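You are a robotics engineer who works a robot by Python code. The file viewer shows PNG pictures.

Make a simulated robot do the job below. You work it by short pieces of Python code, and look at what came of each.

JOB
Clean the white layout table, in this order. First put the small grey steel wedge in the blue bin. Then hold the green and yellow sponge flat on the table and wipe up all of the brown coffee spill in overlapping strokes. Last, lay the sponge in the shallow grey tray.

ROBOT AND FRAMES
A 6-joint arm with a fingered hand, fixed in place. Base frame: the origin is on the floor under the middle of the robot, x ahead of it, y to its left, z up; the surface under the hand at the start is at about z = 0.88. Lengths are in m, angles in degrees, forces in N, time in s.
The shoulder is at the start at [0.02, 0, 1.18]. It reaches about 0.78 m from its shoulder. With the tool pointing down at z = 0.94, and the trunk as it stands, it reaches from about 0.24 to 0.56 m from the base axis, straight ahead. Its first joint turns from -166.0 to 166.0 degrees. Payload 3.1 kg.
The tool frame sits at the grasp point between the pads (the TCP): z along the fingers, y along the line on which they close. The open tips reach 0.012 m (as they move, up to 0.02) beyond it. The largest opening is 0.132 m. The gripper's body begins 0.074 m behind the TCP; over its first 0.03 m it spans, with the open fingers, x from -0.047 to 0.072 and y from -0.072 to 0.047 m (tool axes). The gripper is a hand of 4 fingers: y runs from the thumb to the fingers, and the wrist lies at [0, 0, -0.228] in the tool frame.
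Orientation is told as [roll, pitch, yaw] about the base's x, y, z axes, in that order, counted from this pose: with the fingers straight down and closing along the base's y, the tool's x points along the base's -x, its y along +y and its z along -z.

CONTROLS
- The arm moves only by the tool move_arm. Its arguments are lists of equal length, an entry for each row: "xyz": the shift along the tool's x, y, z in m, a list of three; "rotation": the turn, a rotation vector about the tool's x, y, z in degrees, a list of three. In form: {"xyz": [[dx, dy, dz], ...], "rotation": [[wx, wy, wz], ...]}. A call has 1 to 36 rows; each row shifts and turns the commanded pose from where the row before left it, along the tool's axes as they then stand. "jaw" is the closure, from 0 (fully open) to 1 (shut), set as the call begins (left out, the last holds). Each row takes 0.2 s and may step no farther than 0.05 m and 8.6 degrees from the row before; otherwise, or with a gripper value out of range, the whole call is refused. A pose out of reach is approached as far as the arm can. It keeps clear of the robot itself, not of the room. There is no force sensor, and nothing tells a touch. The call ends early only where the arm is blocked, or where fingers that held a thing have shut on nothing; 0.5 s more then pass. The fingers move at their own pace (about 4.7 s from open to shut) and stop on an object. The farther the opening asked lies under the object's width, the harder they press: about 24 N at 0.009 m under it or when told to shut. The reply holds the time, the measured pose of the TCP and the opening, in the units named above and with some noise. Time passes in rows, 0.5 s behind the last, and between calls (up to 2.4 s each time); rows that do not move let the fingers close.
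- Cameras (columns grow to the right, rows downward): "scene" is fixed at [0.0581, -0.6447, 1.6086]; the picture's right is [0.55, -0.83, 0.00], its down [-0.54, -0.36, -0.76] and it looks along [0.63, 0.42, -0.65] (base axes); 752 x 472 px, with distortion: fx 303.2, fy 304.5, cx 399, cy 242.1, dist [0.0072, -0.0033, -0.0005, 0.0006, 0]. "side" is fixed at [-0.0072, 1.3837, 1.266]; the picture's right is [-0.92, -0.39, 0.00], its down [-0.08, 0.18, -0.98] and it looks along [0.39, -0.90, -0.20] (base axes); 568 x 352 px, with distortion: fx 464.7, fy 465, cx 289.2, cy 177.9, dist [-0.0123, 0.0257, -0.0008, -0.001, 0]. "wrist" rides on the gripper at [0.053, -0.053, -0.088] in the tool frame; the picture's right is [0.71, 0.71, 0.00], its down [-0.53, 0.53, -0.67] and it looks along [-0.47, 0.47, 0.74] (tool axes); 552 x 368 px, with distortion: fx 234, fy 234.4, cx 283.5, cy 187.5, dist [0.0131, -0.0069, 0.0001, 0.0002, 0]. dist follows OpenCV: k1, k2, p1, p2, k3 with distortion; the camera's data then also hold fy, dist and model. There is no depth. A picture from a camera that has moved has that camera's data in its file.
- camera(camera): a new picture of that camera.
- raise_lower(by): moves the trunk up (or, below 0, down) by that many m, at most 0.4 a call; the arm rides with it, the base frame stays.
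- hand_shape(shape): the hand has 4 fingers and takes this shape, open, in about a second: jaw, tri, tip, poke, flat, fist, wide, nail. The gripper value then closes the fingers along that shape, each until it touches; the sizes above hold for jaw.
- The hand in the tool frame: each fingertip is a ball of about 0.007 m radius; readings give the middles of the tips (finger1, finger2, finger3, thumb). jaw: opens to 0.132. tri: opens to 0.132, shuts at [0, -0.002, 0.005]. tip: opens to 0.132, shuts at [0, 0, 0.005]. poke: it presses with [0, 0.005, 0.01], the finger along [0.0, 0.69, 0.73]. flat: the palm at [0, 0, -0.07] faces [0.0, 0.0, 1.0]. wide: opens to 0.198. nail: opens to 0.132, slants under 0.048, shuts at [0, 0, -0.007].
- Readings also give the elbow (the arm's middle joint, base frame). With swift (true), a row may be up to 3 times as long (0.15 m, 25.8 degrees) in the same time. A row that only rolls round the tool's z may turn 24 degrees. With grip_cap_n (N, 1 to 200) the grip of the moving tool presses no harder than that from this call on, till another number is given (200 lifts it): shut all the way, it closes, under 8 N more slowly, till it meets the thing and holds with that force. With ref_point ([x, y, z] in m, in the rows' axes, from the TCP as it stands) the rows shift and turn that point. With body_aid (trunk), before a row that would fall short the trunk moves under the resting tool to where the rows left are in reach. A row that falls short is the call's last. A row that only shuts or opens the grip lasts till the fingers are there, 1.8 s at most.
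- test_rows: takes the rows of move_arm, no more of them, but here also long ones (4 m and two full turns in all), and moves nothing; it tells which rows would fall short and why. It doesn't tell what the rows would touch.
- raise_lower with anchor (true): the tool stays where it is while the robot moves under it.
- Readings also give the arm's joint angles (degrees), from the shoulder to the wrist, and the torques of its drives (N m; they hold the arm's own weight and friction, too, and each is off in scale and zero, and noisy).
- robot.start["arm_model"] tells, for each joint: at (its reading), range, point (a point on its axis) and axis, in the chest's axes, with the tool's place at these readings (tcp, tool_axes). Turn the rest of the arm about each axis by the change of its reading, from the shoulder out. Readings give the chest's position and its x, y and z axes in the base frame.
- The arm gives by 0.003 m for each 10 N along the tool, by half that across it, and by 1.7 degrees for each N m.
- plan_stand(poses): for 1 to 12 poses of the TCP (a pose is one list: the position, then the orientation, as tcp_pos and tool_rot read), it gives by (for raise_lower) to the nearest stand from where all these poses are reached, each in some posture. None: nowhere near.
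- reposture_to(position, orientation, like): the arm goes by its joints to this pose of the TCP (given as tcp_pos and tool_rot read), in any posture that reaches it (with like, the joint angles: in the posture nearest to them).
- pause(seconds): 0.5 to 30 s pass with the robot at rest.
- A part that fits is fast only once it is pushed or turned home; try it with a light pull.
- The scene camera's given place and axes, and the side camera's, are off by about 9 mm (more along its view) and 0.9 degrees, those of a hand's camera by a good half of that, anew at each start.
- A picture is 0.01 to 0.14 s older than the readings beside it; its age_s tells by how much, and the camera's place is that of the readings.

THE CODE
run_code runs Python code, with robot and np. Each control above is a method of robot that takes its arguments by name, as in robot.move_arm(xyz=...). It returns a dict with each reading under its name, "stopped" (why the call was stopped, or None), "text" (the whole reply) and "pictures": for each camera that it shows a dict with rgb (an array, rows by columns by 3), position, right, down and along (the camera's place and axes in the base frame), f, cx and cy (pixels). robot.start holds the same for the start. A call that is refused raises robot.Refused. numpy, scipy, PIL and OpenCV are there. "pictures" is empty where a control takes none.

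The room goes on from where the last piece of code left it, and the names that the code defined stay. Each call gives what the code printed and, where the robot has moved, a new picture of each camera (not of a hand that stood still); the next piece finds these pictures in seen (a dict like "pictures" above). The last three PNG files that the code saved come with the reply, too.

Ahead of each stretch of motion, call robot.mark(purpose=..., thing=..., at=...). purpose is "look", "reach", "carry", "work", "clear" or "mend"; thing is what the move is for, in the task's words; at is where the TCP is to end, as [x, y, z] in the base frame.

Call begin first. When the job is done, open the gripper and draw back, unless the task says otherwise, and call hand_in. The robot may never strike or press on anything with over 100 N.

Request:
begin()

```text
The code runs in /workdir/runs/start0.
clock: 0.0
tcp_pos: [0.2181, 0.3802, 1.1725]
tool_rot: [-0.1, 0.0, 0.1]
finger_gap: 0.1319
shape: jaw
fingertips: [[0.0722, 0.0004, 0.0057], [0.0007, 0.0715, 0.0049], [-0.0724, 0.0, 0.0051], [0.0002, -0.0729, 0.005]]
joint angles: [-62.5, 26.8, 0.0, 72.1, 0.0, 81.1, -27.5]
joint torques: [0.49, -11.96, 1.07, -3.7, 0.01, -0.12, -0.04]
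elbow: [0.0934, 0.1344, 1.412]
trunk travel left (down, up): [-0.305, 0.081]
chest position: [0.0009, 0.002, 1.1796]
chest axes: [[1.0, -0.0004, -0.0006], [0.0004, 1.0, -0.0017], [0.0006, 0.0017, 1.0]]
at 0 s; pictures: scene, wrist, side
```

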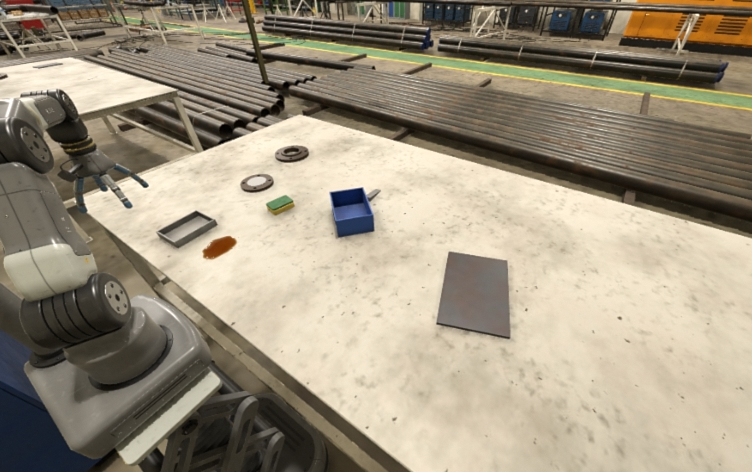

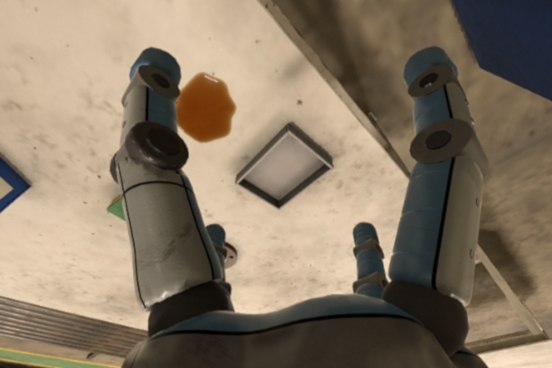

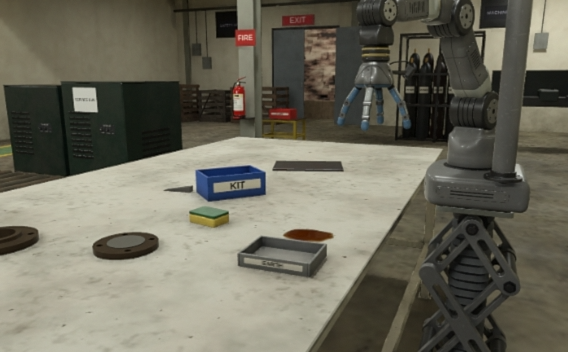

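```python
import cv2, json
from PIL import Image
S=robot.start
print(S.keys())
print(S['arm_model'])
P=S['pictures']
for k,p in P.items():
    print(k,{a:(b if a!='rgb' else b.shape) for a,b in p.items()})
def crop(p,box,s,name):
    im=Image.fromarray(p['rgb']).crop(box); im=im.resize((im.width*s,im.height*s),Image.BICUBIC); im.save(name)
crop(P['scene'],(140,130,400,280),5,'a.png')
crop(P['side'],(140,140,360,290),6,'b.png')
crop(P['wrist'],(0,0,552,368),2,'c.png')
```

```text
dict_keys(['stopped', 'text', 'clock', 'tcp_pos', 'tool_rot', 'finger_gap', 'shape', 'fingertips', 'joint angles', 'joint torques', 'elbow', 'trunk travel left (down, up)', 'chest position', 'chest axes', 'pictures', 'arm_model'])
{'at': [-62.46, 26.79, 0.0, 72.06, 0.02, 81.12, -27.52], 'range': [[-164.0, 164.0], [-84.0, 118.0], [0.0, 0.0], [2.0, 147.0], [-164.0, 164.0], [-115.0, 115.0], [-172.0, 172.0]], 'point': [[0.0194, -0.0018, -0.1504], [0.0193, -0.002, 0.0007], [0.0364, 0.0308, 0.0743], [0.0902, 0.1339, 0.2311], [0.1321, 0.2143, 0.2511], [0.2161, 0.3754, 0.2232], [0.2162, 0.3755, 0.1532]], 'axis': [[0.0006, 0.0017, -1.0], [-0.8867, 0.4624, 0.0003], [0.0, 0.0, 0.0], [-0.8867, 0.4624, 0.0003], [0.4569, 0.8764, -0.152], [-0.8867, 0.4624, 0.0005], [0.0006, 0.0024, -1.0]], 'slides': [False, False, False, False, False, False, False], 'tcp': [0.2163, 0.3759, -0.0047], 'tool_axes': [[-1.0, 0.0004, -0.0006], [0.0004, 1.0, 0.0024], [0.0006, 0.0024, -1.0]]}
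scene {'position': array([ 0.0581, -0.6447,  1.6086]), 'right': array([ 0.5525, -0.8335,  0.    ]), 'down': array([-0.5439, -0.3605, -0.7578]), 'along': array([ 0.6316,  0.4187, -0.6525]), 'f': 303.2, 'cx': 399.0, 'cy': 242.1, 'fy': 304.5, 'dist': array([ 0.0072, -0.0033, -0.0005,  0.0006,  0.    ]), 'model': 'radial', 'age_s': 0.097, 'rgb': (472, 752, 3)}
wrist {'position': array([0.1644, 0.328 , 1.2595]), 'right': array([-0.706 ,  0.7082, -0.0018]), 'down': array([0.5266, 0.5266, 0.6674]), 'along': array([ 0.4736,  0.4703, -0.7447]), 'f': 234.0, 'cx': 283.5, 'cy': 187.5, 'fy': 234.4, 'dist': array([ 0.0131, -0.0069,  0.0001,  0.0002,  0.    ]), 'model': 'radial', 'age_s': 0.102, 'rgb': (368, 552, 3)}
side {'position': array([-0.0072,  1.3837,  1.266 ]), 'right': array([-0.919 , -0.3942,  0.    ]), 'down': array([-0.0785,  0.1831, -0.98  ]), 'along': array([ 0.3862, -0.9006, -0.1992]), 'f': 464.7, 'cx': 289.2, 'cy': 177.9, 'fy': 465.0, 'dist': array([-0.0123,  0.0257, -0.0008, -0.001 ,  0.    ]), 'model': 'radial', 'age_s': 0.103, 'rgb': (352, 568, 3)}
at 0 s; pictures: a.png, b.png, c.png
```

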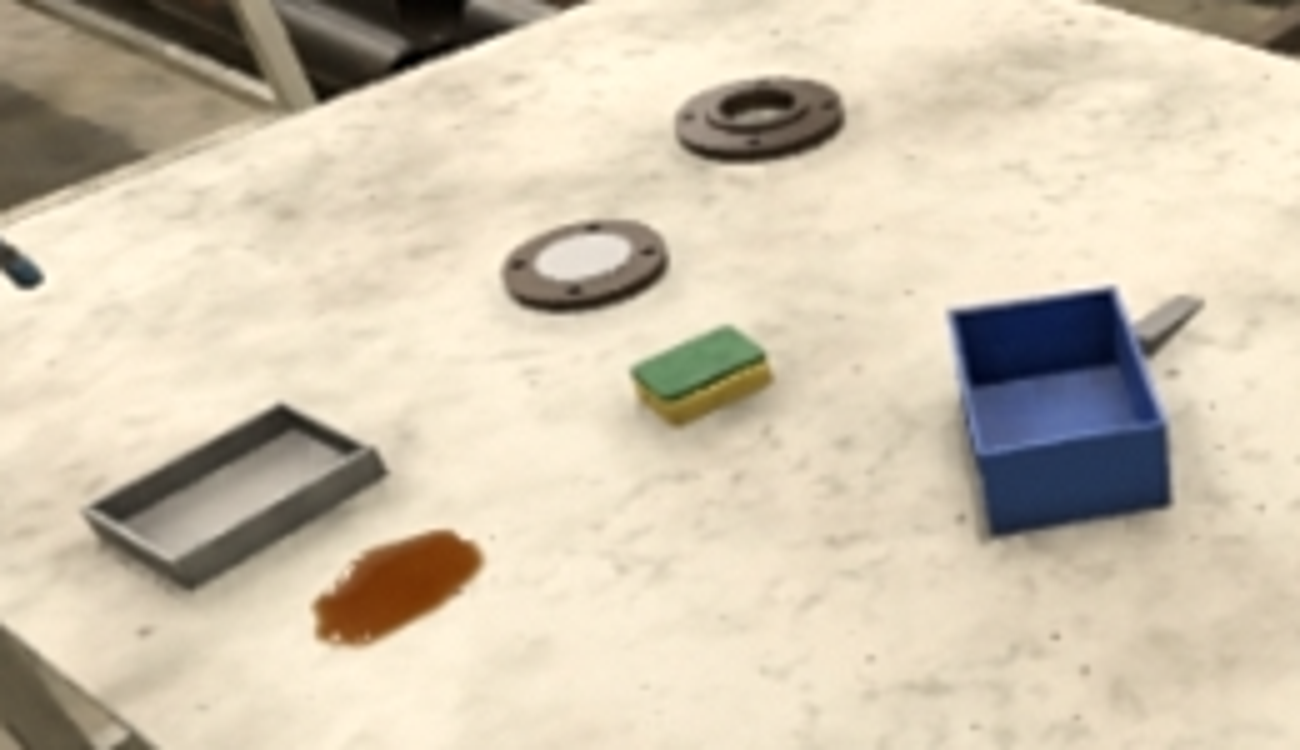

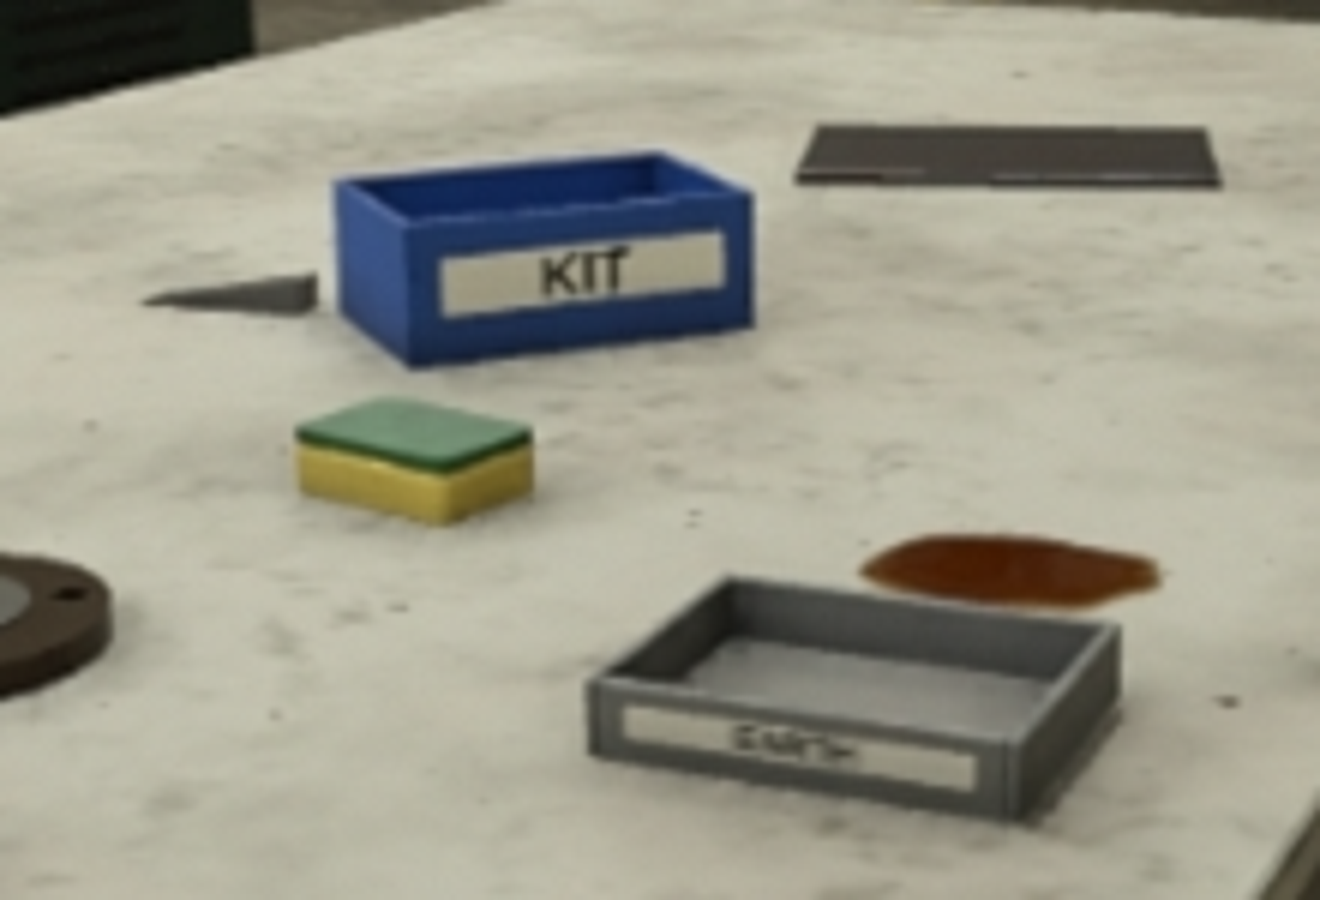

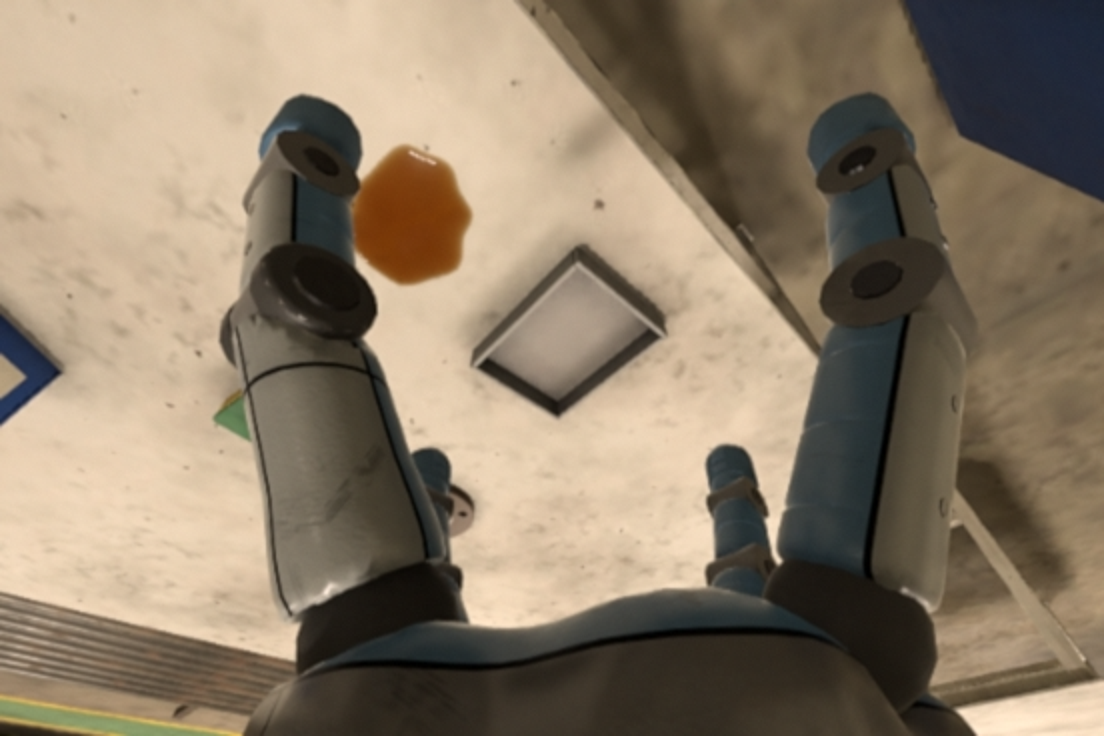

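```python
from scipy.spatial.transform import Rotation as Rot
from scipy.optimize import least_squares
np.set_printoptions(precision=4,suppress=True,linewidth=160)
def K(p): return np.array([[p['f'],0,p['cx']],[0,p['fy'],p['cy']],[0,0,1.]])
def Rc(p):
    M=np.array([p['right'],p['down'],p['along']]).T
    u,s,v=np.linalg.svd(M); return u@v
def ray(p,uv):
    n=cv2.undistortPoints(np.array([[uv]],float),K(p),p['dist'])[0,0]
    d=Rc(p)@np.array([n[0],n[1],1]); return np.array(p['position']),d/np.linalg.norm(d)
def onz(p,uv,z):
    o,d=ray(p,uv); return o+d*(z-o[2])/d[2]
def proj(p,X):
    X=np.atleast_2d(np.array(X,float)); c=(X-p['position'])@Rc(p)
    return cv2.projectPoints(c,np.zeros(3),np.zeros(3),K(p),p['dist'])[0][:,0]
def tri(obs):
    A=np.zeros((3,3));b=np.zeros(3)
    for p,uv in obs:
        o,d=ray(p,uv);M=np.eye(3)-np.outer(d,d);A+=M;b+=M@o
    X=np.linalg.solve(A,b)
    return X,[ (proj(p,X)[0]-uv).round(1) for p,uv in obs]
a=lambda x,y:(140+(x+.5)/5-.5,130+(y+.5)/5-.5)
b=lambda x,y:(140+(x+.5)/6-.5,140+(y+.5)/6-.5)
c=lambda x,y:((x+.5)/2-.5,(y+.5)/2-.5)
sc,sd,wr=P['scene'],P['side'],P['wrist']
pts={
'tray_far_-y_top':dict(scene=a(372,449),side=b(728,577),wrist=c(473,361)),
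'tray_far_+y_top':dict(scene=a(282,404),side=b(590,682),wrist=c(558,416)),
'tray_near_+y_top':dict(scene=a(85,513),side=b(1012,741),wrist=c(665,333)),
'tray_near_-y_top':dict(scene=a(172,567),side=b(1117,624),wrist=c(577,253)),
'bin_1':dict(scene=a(950,310),side=b(752,195)),
'bin_2':dict(scene=a(1114,289),side=b(409,224)),
'bin_3':dict(scene=a(1165,423),side=b(336,181)),
'bin_4':dict(scene=a(981,453),side=b(661,153)),
'sp_near-y':dict(scene=a(665,397),side=b(531,430)),
'sp_near+y':dict(scene=a(631,372),side=b(446,462)),
'sp_far+y':dict(scene=a(730,324),side=b(296,430)),
'sp_far-y':dict(scene=a(767,350),side=b(388,397)),
'wedge_tip':dict(scene=a(1190,298),side=b(143,303)),
}
for k,v in pts.items():
    print(k,*tri([(P[c_],uv) for c_,uv in v.items()]))
print(onz(sc,a(398,588),.88),onz(sd,b(1010,570),.88),onz(wr,c(410,215),.88))
```

```text
tray_far_-y_top [0.4482 0.4698 0.9144] [array([-0.7, -0.4]), array([2.9, 3.6]), array([-3.5,  4.1])]
tray_far_+y_top [0.4442 0.5846 0.9138] [array([-0.3, -0.3]), array([3.2, 3.4]), array([-2.2,  3.5])]
tray_near_+y_top [0.291  0.5734 0.9139] [array([-0.1, -1. ]), array([3.9, 2.8]), array([-2.8,  2.4])]
tray_near_-y_top [0.2934 0.4578 0.9155] [array([-0.5, -1. ]), array([3.8, 2.8]), array([-3.9,  3.4])]
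bin_1 [0.6691 0.063  1.0165] [array([-2.2, 10.9]), array([-7. , -9.8])]
bin_2 [0.8648 0.0702 0.9646] [array([-0.4,  3. ]), array([-2., -3.])]
bin_3 [0.8908 0.0295 0.9214] [array([  1.8, -14.6]), array([10.8, 13.6])]
bin_4 [0.6881 0.0399 0.977 ] [array([ 1.7, -8.9]), array([6.4, 7.5])]
sp_near-y [0.6198 0.3314 0.9224] [array([ 0.4, -1.5]), array([1.5, 1.7])]
sp_near+y [0.6297 0.3865 0.9207] [array([ 0.3, -1.5]), array([1.6, 1.9])]
sp_far+y [0.7196 0.3719 0.9227] [array([ 0.2, -1.1]), array([1. , 1.3])]
sp_far-y [0.7087 0.3131 0.9244] [array([ 0.2, -1.3]), array([1.2, 1.5])]
wedge_tip [1.0135 0.1044 0.8946] [array([ 0.2, -1.9]), array([1.4, 2. ])]
[0.3813 0.3479 0.88  ] [0.4041 0.3008 0.88  ] [0.3716 0.3485 0.88  ]
at 0 s; pictures: none, as the robot has not moved
```

```python
for n,uv in dict(b1=(950,310),b2=(1114,289),b3=(1165,423),b4=(981,453)).items(): print(n,onz(sc,a(*uv),.96))
for n,uv in dict(b3=(1170,503),b4=(992,533)).items(): print(n,onz(sc,a(*uv),.88))
for uv in [(752,195),(409,224),(336,181),(661,153)]: print(onz(sd,b(*uv),.96))
print('wrist sponge',onz(wr,c(215,418),.915),'bin',onz(wr,c(62,372),.88))
for pose in ([0.38,0.35,0.9,0,0,0],[0.37,0.52,0.92,0,0,0],[0.67,0.35,0.9,0,0,0],[0.67,0.35,0.9,0,-45,28],[0.67,0.35,0.9,0,-60,28],[0.67,0.35,0.9,0,-70,28],[0.95,0.09,0.9,0,-80,5],[0.78,0.05,1.0,0,-80,4]):
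    try:
        r=robot.plan_stand(poses=[pose]); print(pose,r['text'])
    except Exception as e: print(pose,e)
crop(P['scene'],(0,60,400,400),3,'a.png')
crop(P['side'],(0,100,568,352),3,'b.png')
crop(P['scene'],(300,100,752,472),3,'c.png')
```

```text
b1 [0.7909 0.179  0.96  ]
b2 [0.8902 0.0888 0.96  ]
b3 [ 0.7626 -0.0615  0.96  ]
b4 [0.6606 0.0259 0.96  ]
b3 [ 0.7676 -0.0568  0.88  ]
b4 [0.6646 0.0331 0.88  ]
[ 0.7052 -0.0604  0.96  ]
[0.8425 0.0925 0.96  ]
[ 0.9554 -0.0019  0.96  ]
[ 0.8216 -0.1662  0.96  ]
wrist sponge [0.694  0.3214 0.915 ] bin [0.7877 0.1785 0.88  ]
[0.38, 0.35, 0.9, 0, 0, 0] by: 0.0
[0.37, 0.52, 0.92, 0, 0, 0] by: None
[0.67, 0.35, 0.9, 0, 0, 0] by: None
[0.67, 0.35, 0.9, 0, -45, 28] by: None
[0.67, 0.35, 0.9, 0, -60, 28] by: None
[0.67, 0.35, 0.9, 0, -70, 28] by: None
[0.95, 0.09, 0.9, 0, -80, 5] by: None
[0.78, 0.05, 1.0, 0, -80, 4] by: None
at 0 s; pictures: scene, wrist, side, a.png, b.png, c.png
```

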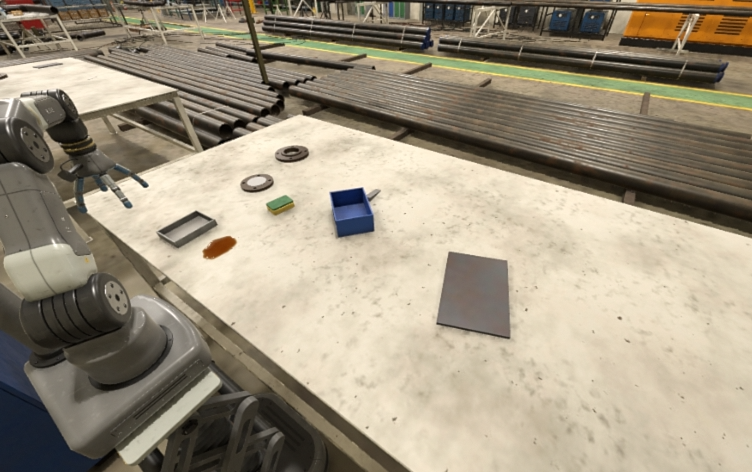

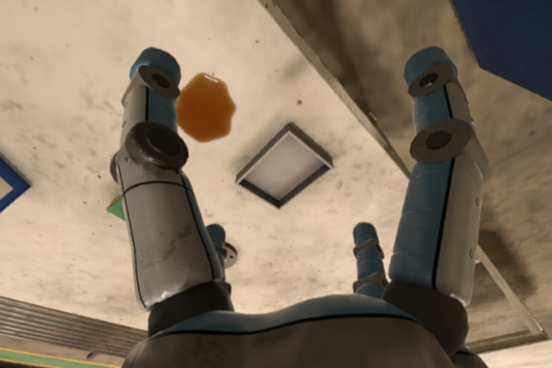

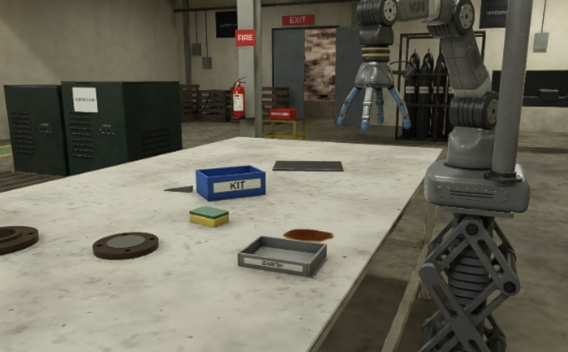

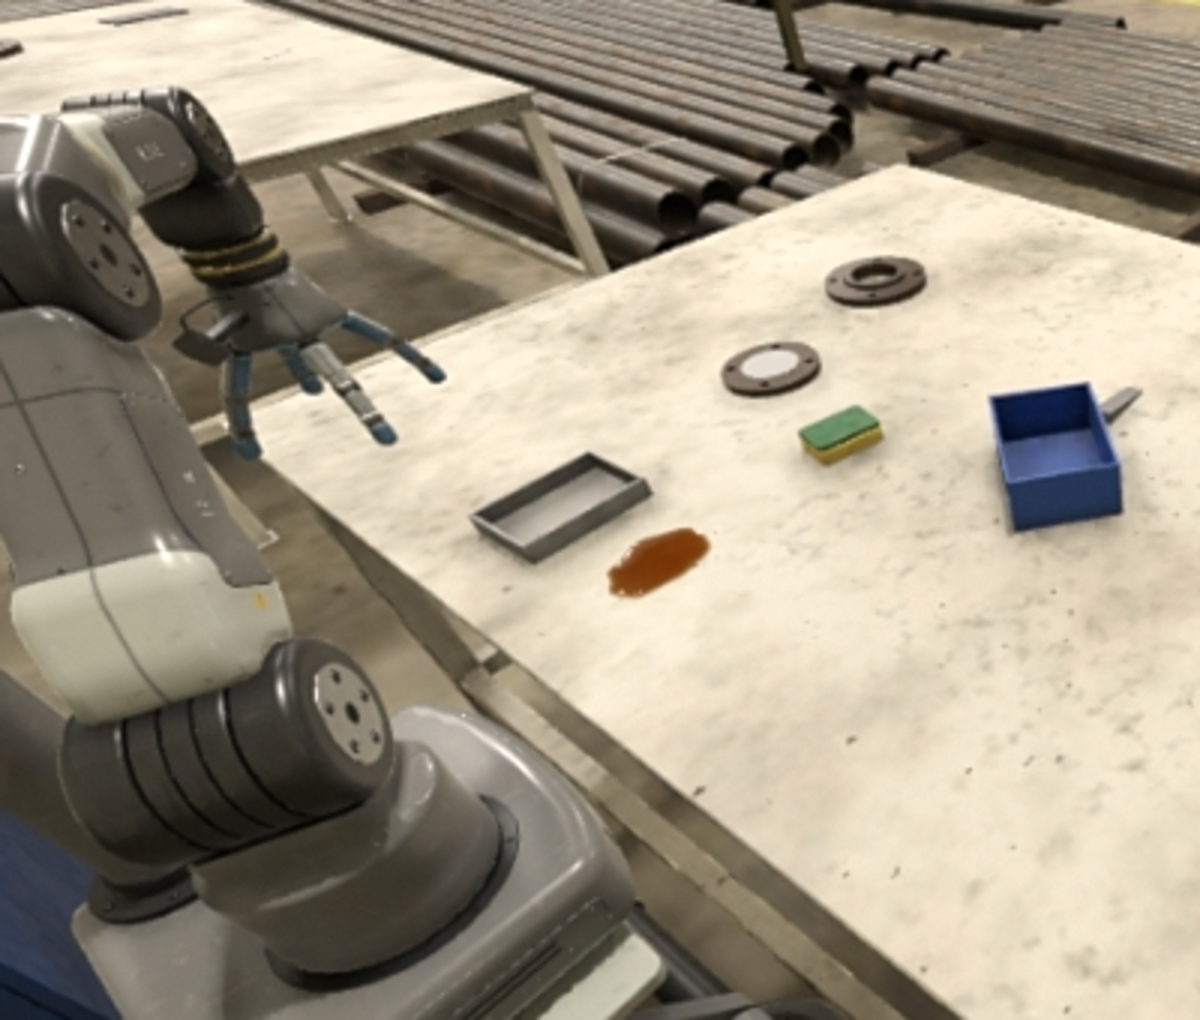

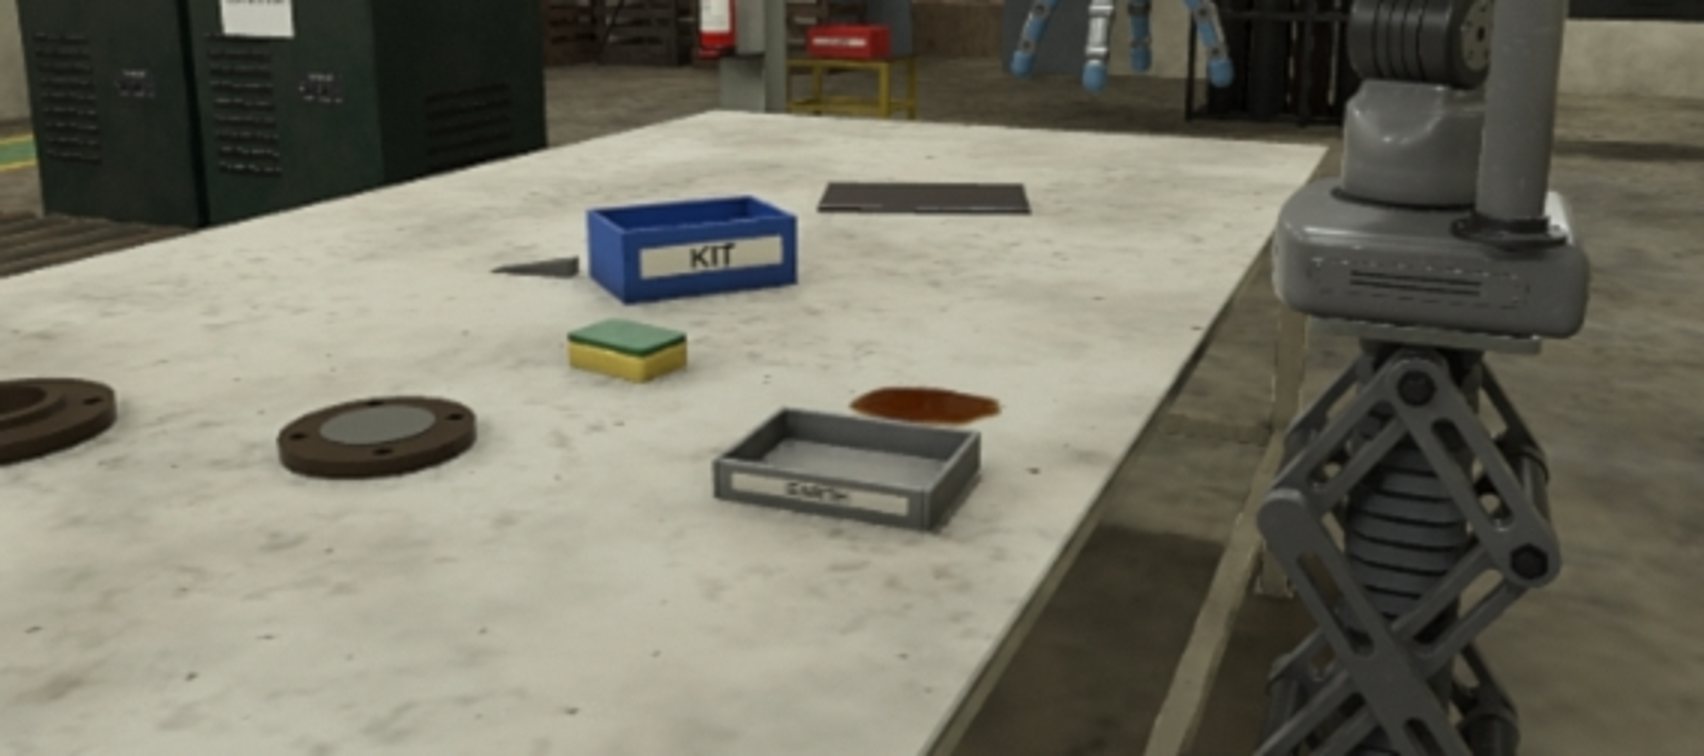

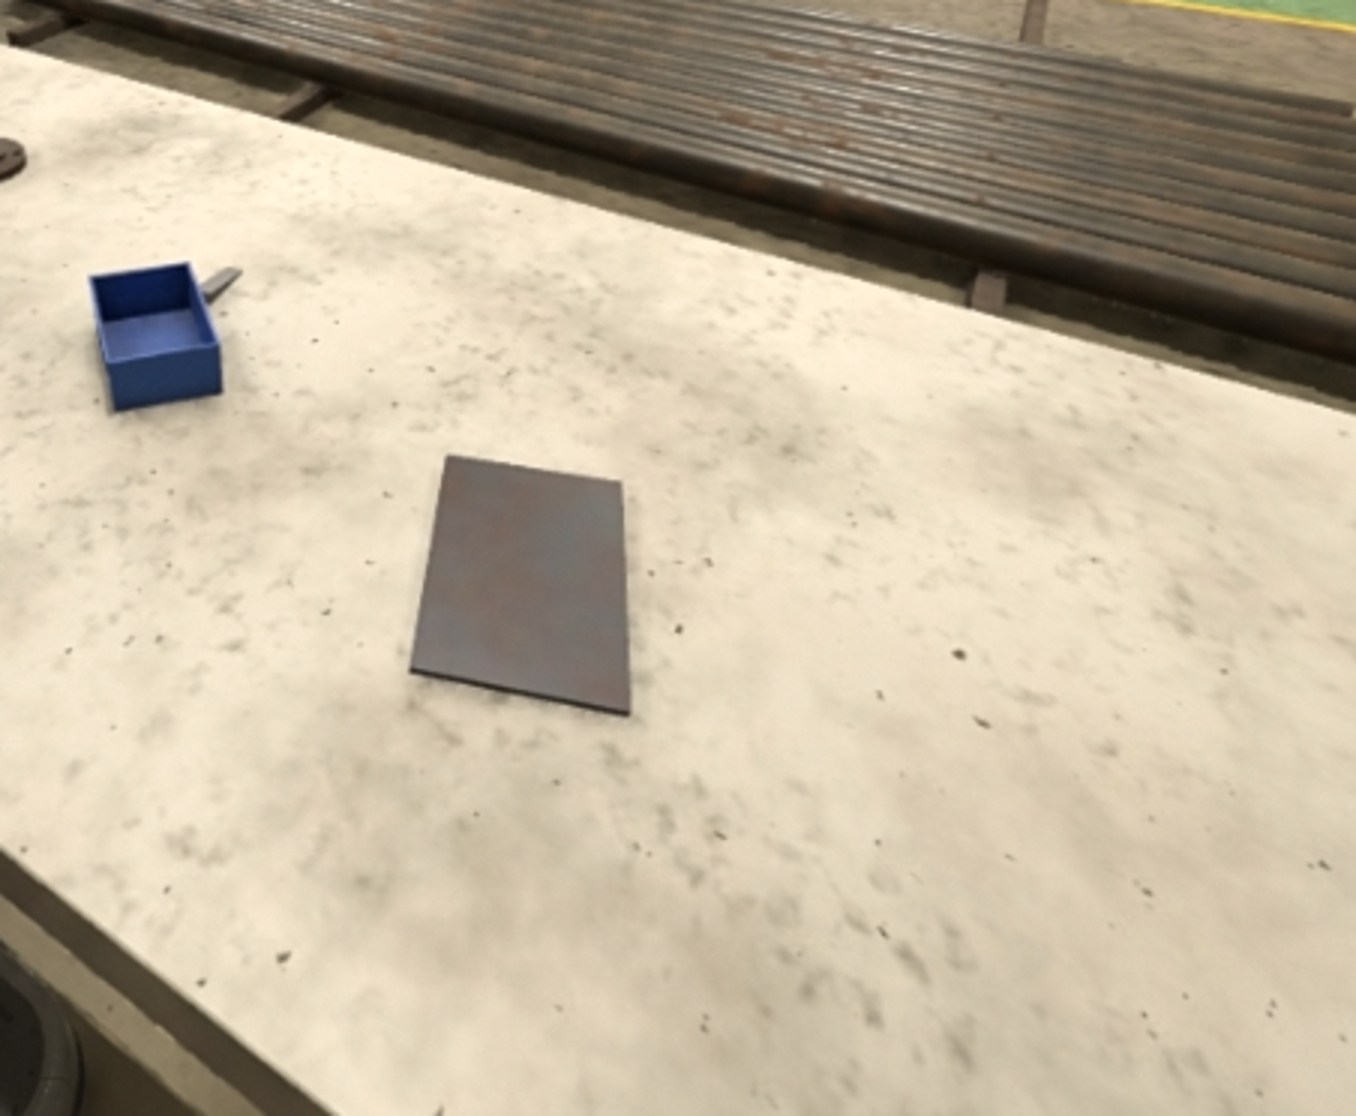

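```python
import time
t=time.time()
for pitch in (0,-30,-45,-60,-75,-90):
    out=[]
    for r_ in (0.5,0.55,0.6,0.65,0.68,0.71,0.74,0.77,0.80,0.9):
        r=robot.plan_stand(poses=[[r_,0,0.92,0,pitch,0]]); out.append((r_,r.get('by')))
    print(pitch,out)
print(time.time()-t, r.keys())
R0=np.diag([-1.,1,-1])
def Rof(rpy): return Rot.from_euler('xyz',rpy,degrees=True).as_matrix()@R0
def test(p,rpy,st=S):
    Rn=Rof(st['tool_rot']); d=Rn.T@(np.array(p)-st['tcp_pos']); w=Rot.from_matrix(Rn.T@Rof(rpy)).as_rotvec(degrees=True)
    return robot.test_rows(xyz=[d.tolist()],rotation=[w.tolist()])['text']
print(test([0.67,0.35,0.91],[0,-60,28]))
print(test([0.93,0.09,0.90],[0,-70,5]))
print(test([0.93,0.09,0.90],[0,0,5]))
print(test([0.74,0.05,1.0],[0,-70,5]))
```

```text
0 [(0.5, 0.0), (0.55, None), (0.6, None), (0.65, None), (0.68, None), (0.71, None), (0.74, None), (0.77, None), (0.8, None), (0.9, None)]
-30 [(0.5, 0.0), (0.55, 0.0), (0.6, 0.0), (0.65, 0.0), (0.68, None), (0.71, None), (0.74, None), (0.77, None), (0.8, None), (0.9, None)]
-45 [(0.5, 0.0), (0.55, 0.0), (0.6, 0.0), (0.65, -0.1), (0.68, -0.1), (0.71, None), (0.74, None), (0.77, None), (0.8, None), (0.9, None)]
-60 [(0.5, 0.0), (0.55, 0.0), (0.6, 0.0), (0.65, -0.1), (0.68, -0.1), (0.71, -0.1), (0.74, None), (0.77, None), (0.8, None), (0.9, None)]
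-75 [(0.5, 0.0), (0.55, 0.0), (0.6, 0.0), (0.65, -0.1), (0.68, -0.2), (0.71, -0.2), (0.74, -0.2), (0.77, None), (0.8, None), (0.9, None)]
-90 [(0.5, 0.0), (0.55, 0.0), (0.6, 0.0), (0.65, -0.1), (0.68, -0.2), (0.71, -0.2), (0.74, -0.2), (0.77, None), (0.8, None), (0.9, None)]
8.23686170578003 dict_keys(['stopped', 'text', 'by', 'pictures'])
would fall short: row 1 (row 1: the arm is stretched; short by 0.032 m and 4.0 degrees; the last pose is in reach with the trunk moved by -0.05 m; with body_aid the robot looks for a place from which the rows are in reach)
fingertips at the last pose, as now bent (base frame): [[0.641, 0.333, 0.846], [0.639, 0.414, 0.909], [0.704, 0.367, 0.971], [0.707, 0.285, 0.909]]
would fall short: row 1 (row 1: the arm is stretched; short by 0.246 m and 22.0 degrees; no clear posture reaches the last pose from here; with body_aid the robot looks for a place from which the rows are in reach)
fingertips at the last pose, as now bent (base frame): [[0.908, 0.086, 0.831], [0.927, 0.16, 0.899], [0.957, 0.09, 0.967], [0.939, 0.015, 0.899]]
would fall short: row 1 (row 1: the arm is stretched; short by 0.511 m and 3.0 degrees; no clear posture reaches the last pose from here; with body_aid the robot looks for a place from which the rows are in reach)
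fingertips at the last pose, as now bent (base frame): [[0.857, 0.081, 0.896], [0.922, 0.159, 0.896], [1.0, 0.093, 0.896], [0.934, 0.015, 0.896]]
would fall short: row 1 (row 1: joint 4 at its end (1 is at the shoulder); short by 0.074 m and 8.0 degrees; another posture of the arm reaches the last pose; with body_aid the robot looks for a place from which the rows are in reach)
fingertips at the last pose, as now bent (base frame): [[0.718, 0.046, 0.931], [0.737, 0.12, 0.999], [0.767, 0.05, 1.067], [0.749, -0.025, 0.999]]
at 0 s; pictures: scene, wrist, side
```

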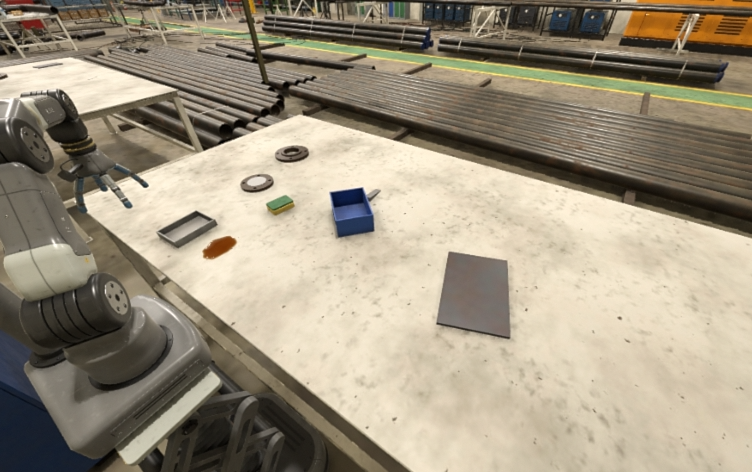

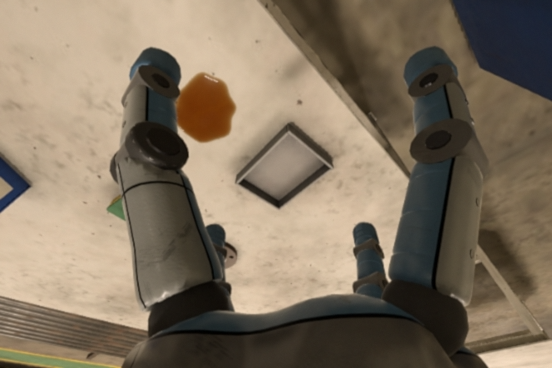

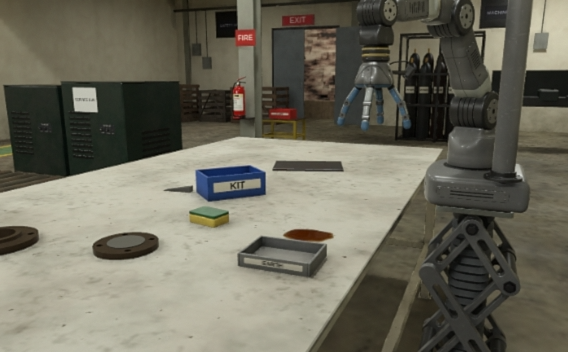

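```python
def avg(cam,n=6):
    ps=[robot.camera(camera=cam)['pictures'][cam] for _ in range(n)]
    p=dict(ps[-1]); p['rgb']=np.mean([q['rgb'] for q in ps],0).round().astype(np.uint8)
    for k in ('position','right','down','along'): p[k]=np.mean([q[k] for q in ps],0)
    return p
A0={k:avg(k) for k in ('scene','side','wrist')}
def zoom(p,box,s,name,marks=(),step=10,gain=1):
    x0,y0,x1,y1=box
    im=cv2.resize(np.clip(p['rgb'][y0:y1,x0:x1]*float(gain),0,255).astype(np.uint8),None,fx=s,fy=s,interpolation=cv2.INTER_CUBIC)
    for x in range(-(-x0//step)*step,x1,step):
        X=int((x-x0+.5)*s); cv2.line(im,(X,0),(X,8),(255,0,0),1); cv2.putText(im,str(x),(X-12,20),0,.4,(255,0,0),1)
    for y in range(-(-y0//step)*step,y1,step):
        Y=int((y-y0+.5)*s); cv2.line(im,(0,Y),(8,Y),(255,0,0),1); cv2.putText(im,str(y),(10,Y+4),0,.4,(255,0,0),1)
    for m in marks:
        cv2.drawMarker(im,(int((m[0]-x0+.5)*s),int((m[1]-y0+.5)*s)),(255,0,255),0,9,1)
    Image.fromarray(im).save(name)
zoom(A0['scene'],(320,175,400,245),14,'a.png')
zoom(A0['side'],(155,155,275,235),12,'b.png')
zoom(A0['scene'],(255,185,305,225),20,'c.png')
```

```text
at 0 s; pictures: a.png, b.png, c.png
```

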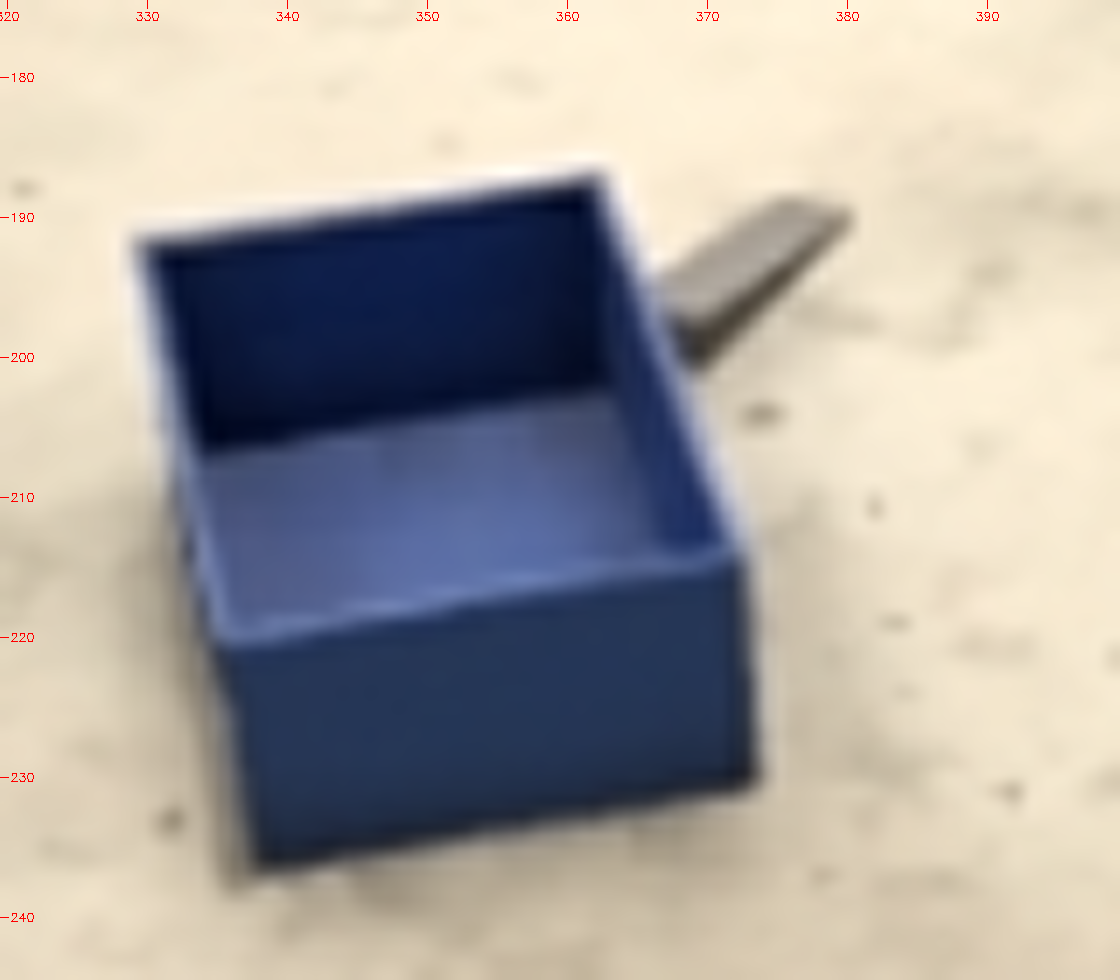

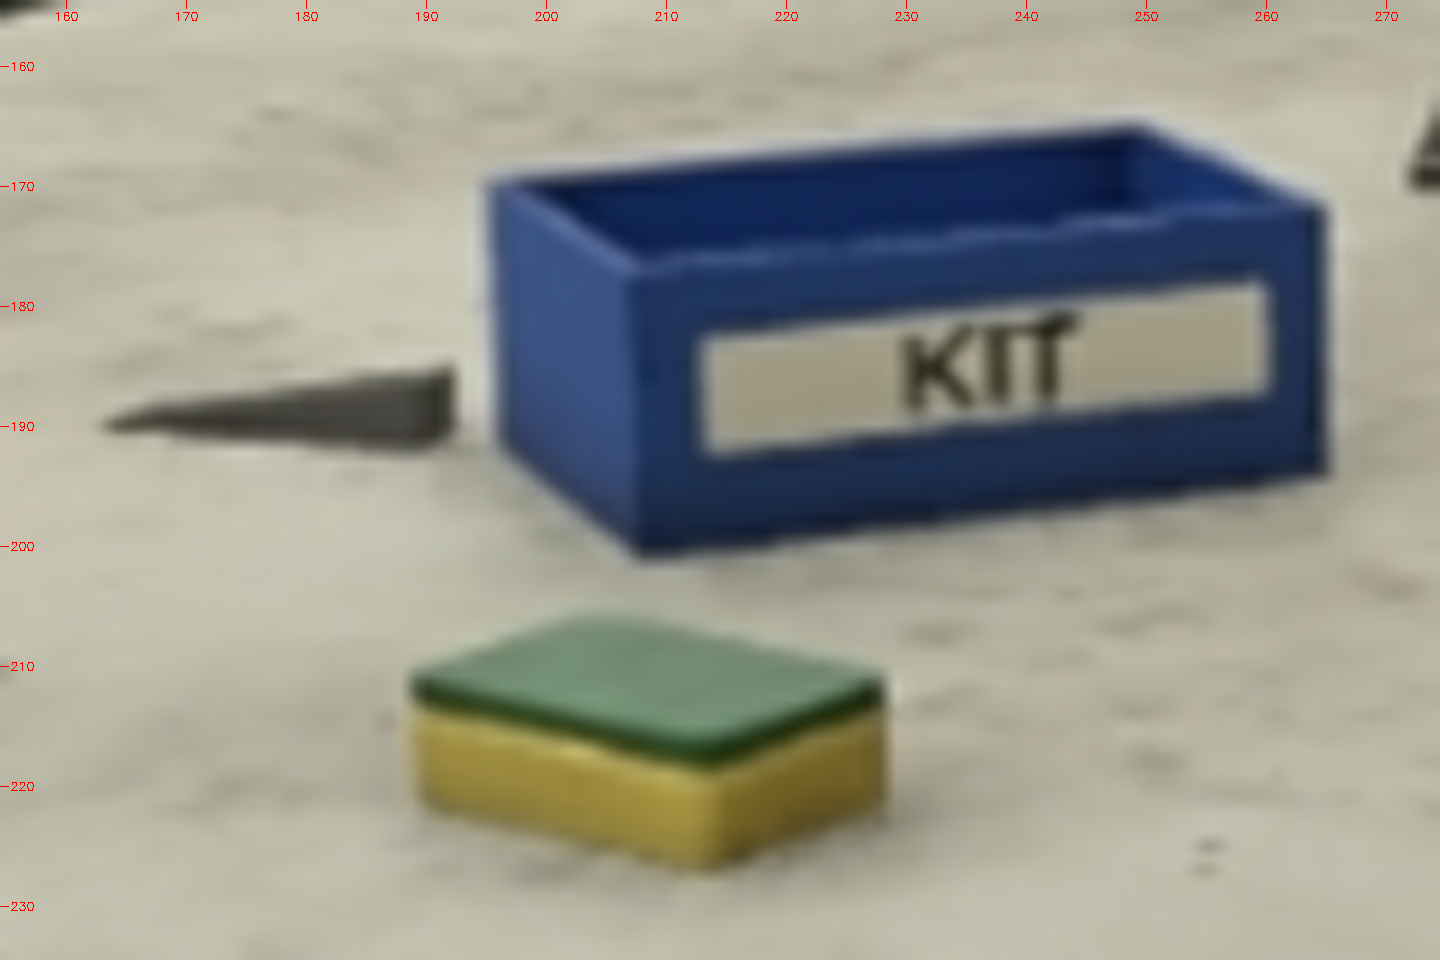

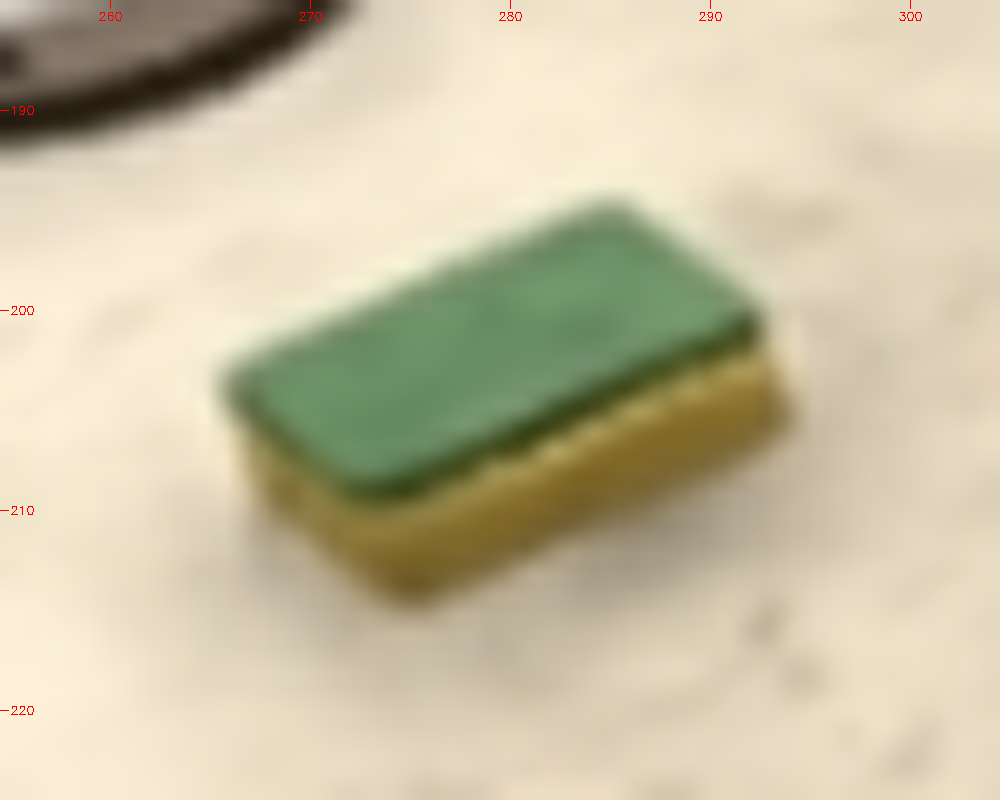

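```python
tips0=np.array(S['tcp_pos'])+np.array([[.0725,0,.005],[0,.0725,.005],[-.0725,0,.005],[0,-.0725,.005]])@Rof(S['tool_rot']).T
zoom(A0['scene'],(65,160,245,265),8,'a.png',proj(A0['scene'],tips0))
zoom(A0['side'],(325,90,425,140),12,'b.png',proj(A0['side'],tips0))
zoom(A0['wrist'],(0,30,470,280),3,'c.png',proj(A0['wrist'],tips0),step=20)
print(proj(A0['scene'],tips0),proj(A0['side'],tips0),proj(A0['wrist'],tips0))
```

```text
[[ 81.9065 209.2044]
 [102.9884 188.5999]
 [143.6628 184.8291]
 [126.8846 204.6575]] [[409.7069 130.9677]
 [367.8164 132.9034]
 [343.6827 128.3955]
 [382.8159 126.7864]] [[424.3106  64.5021]
 [361.3209 237.3464]
 [203.9498 237.5803]
 [137.9135  65.5422]]
at 0 s; pictures: a.png, b.png, c.png
```

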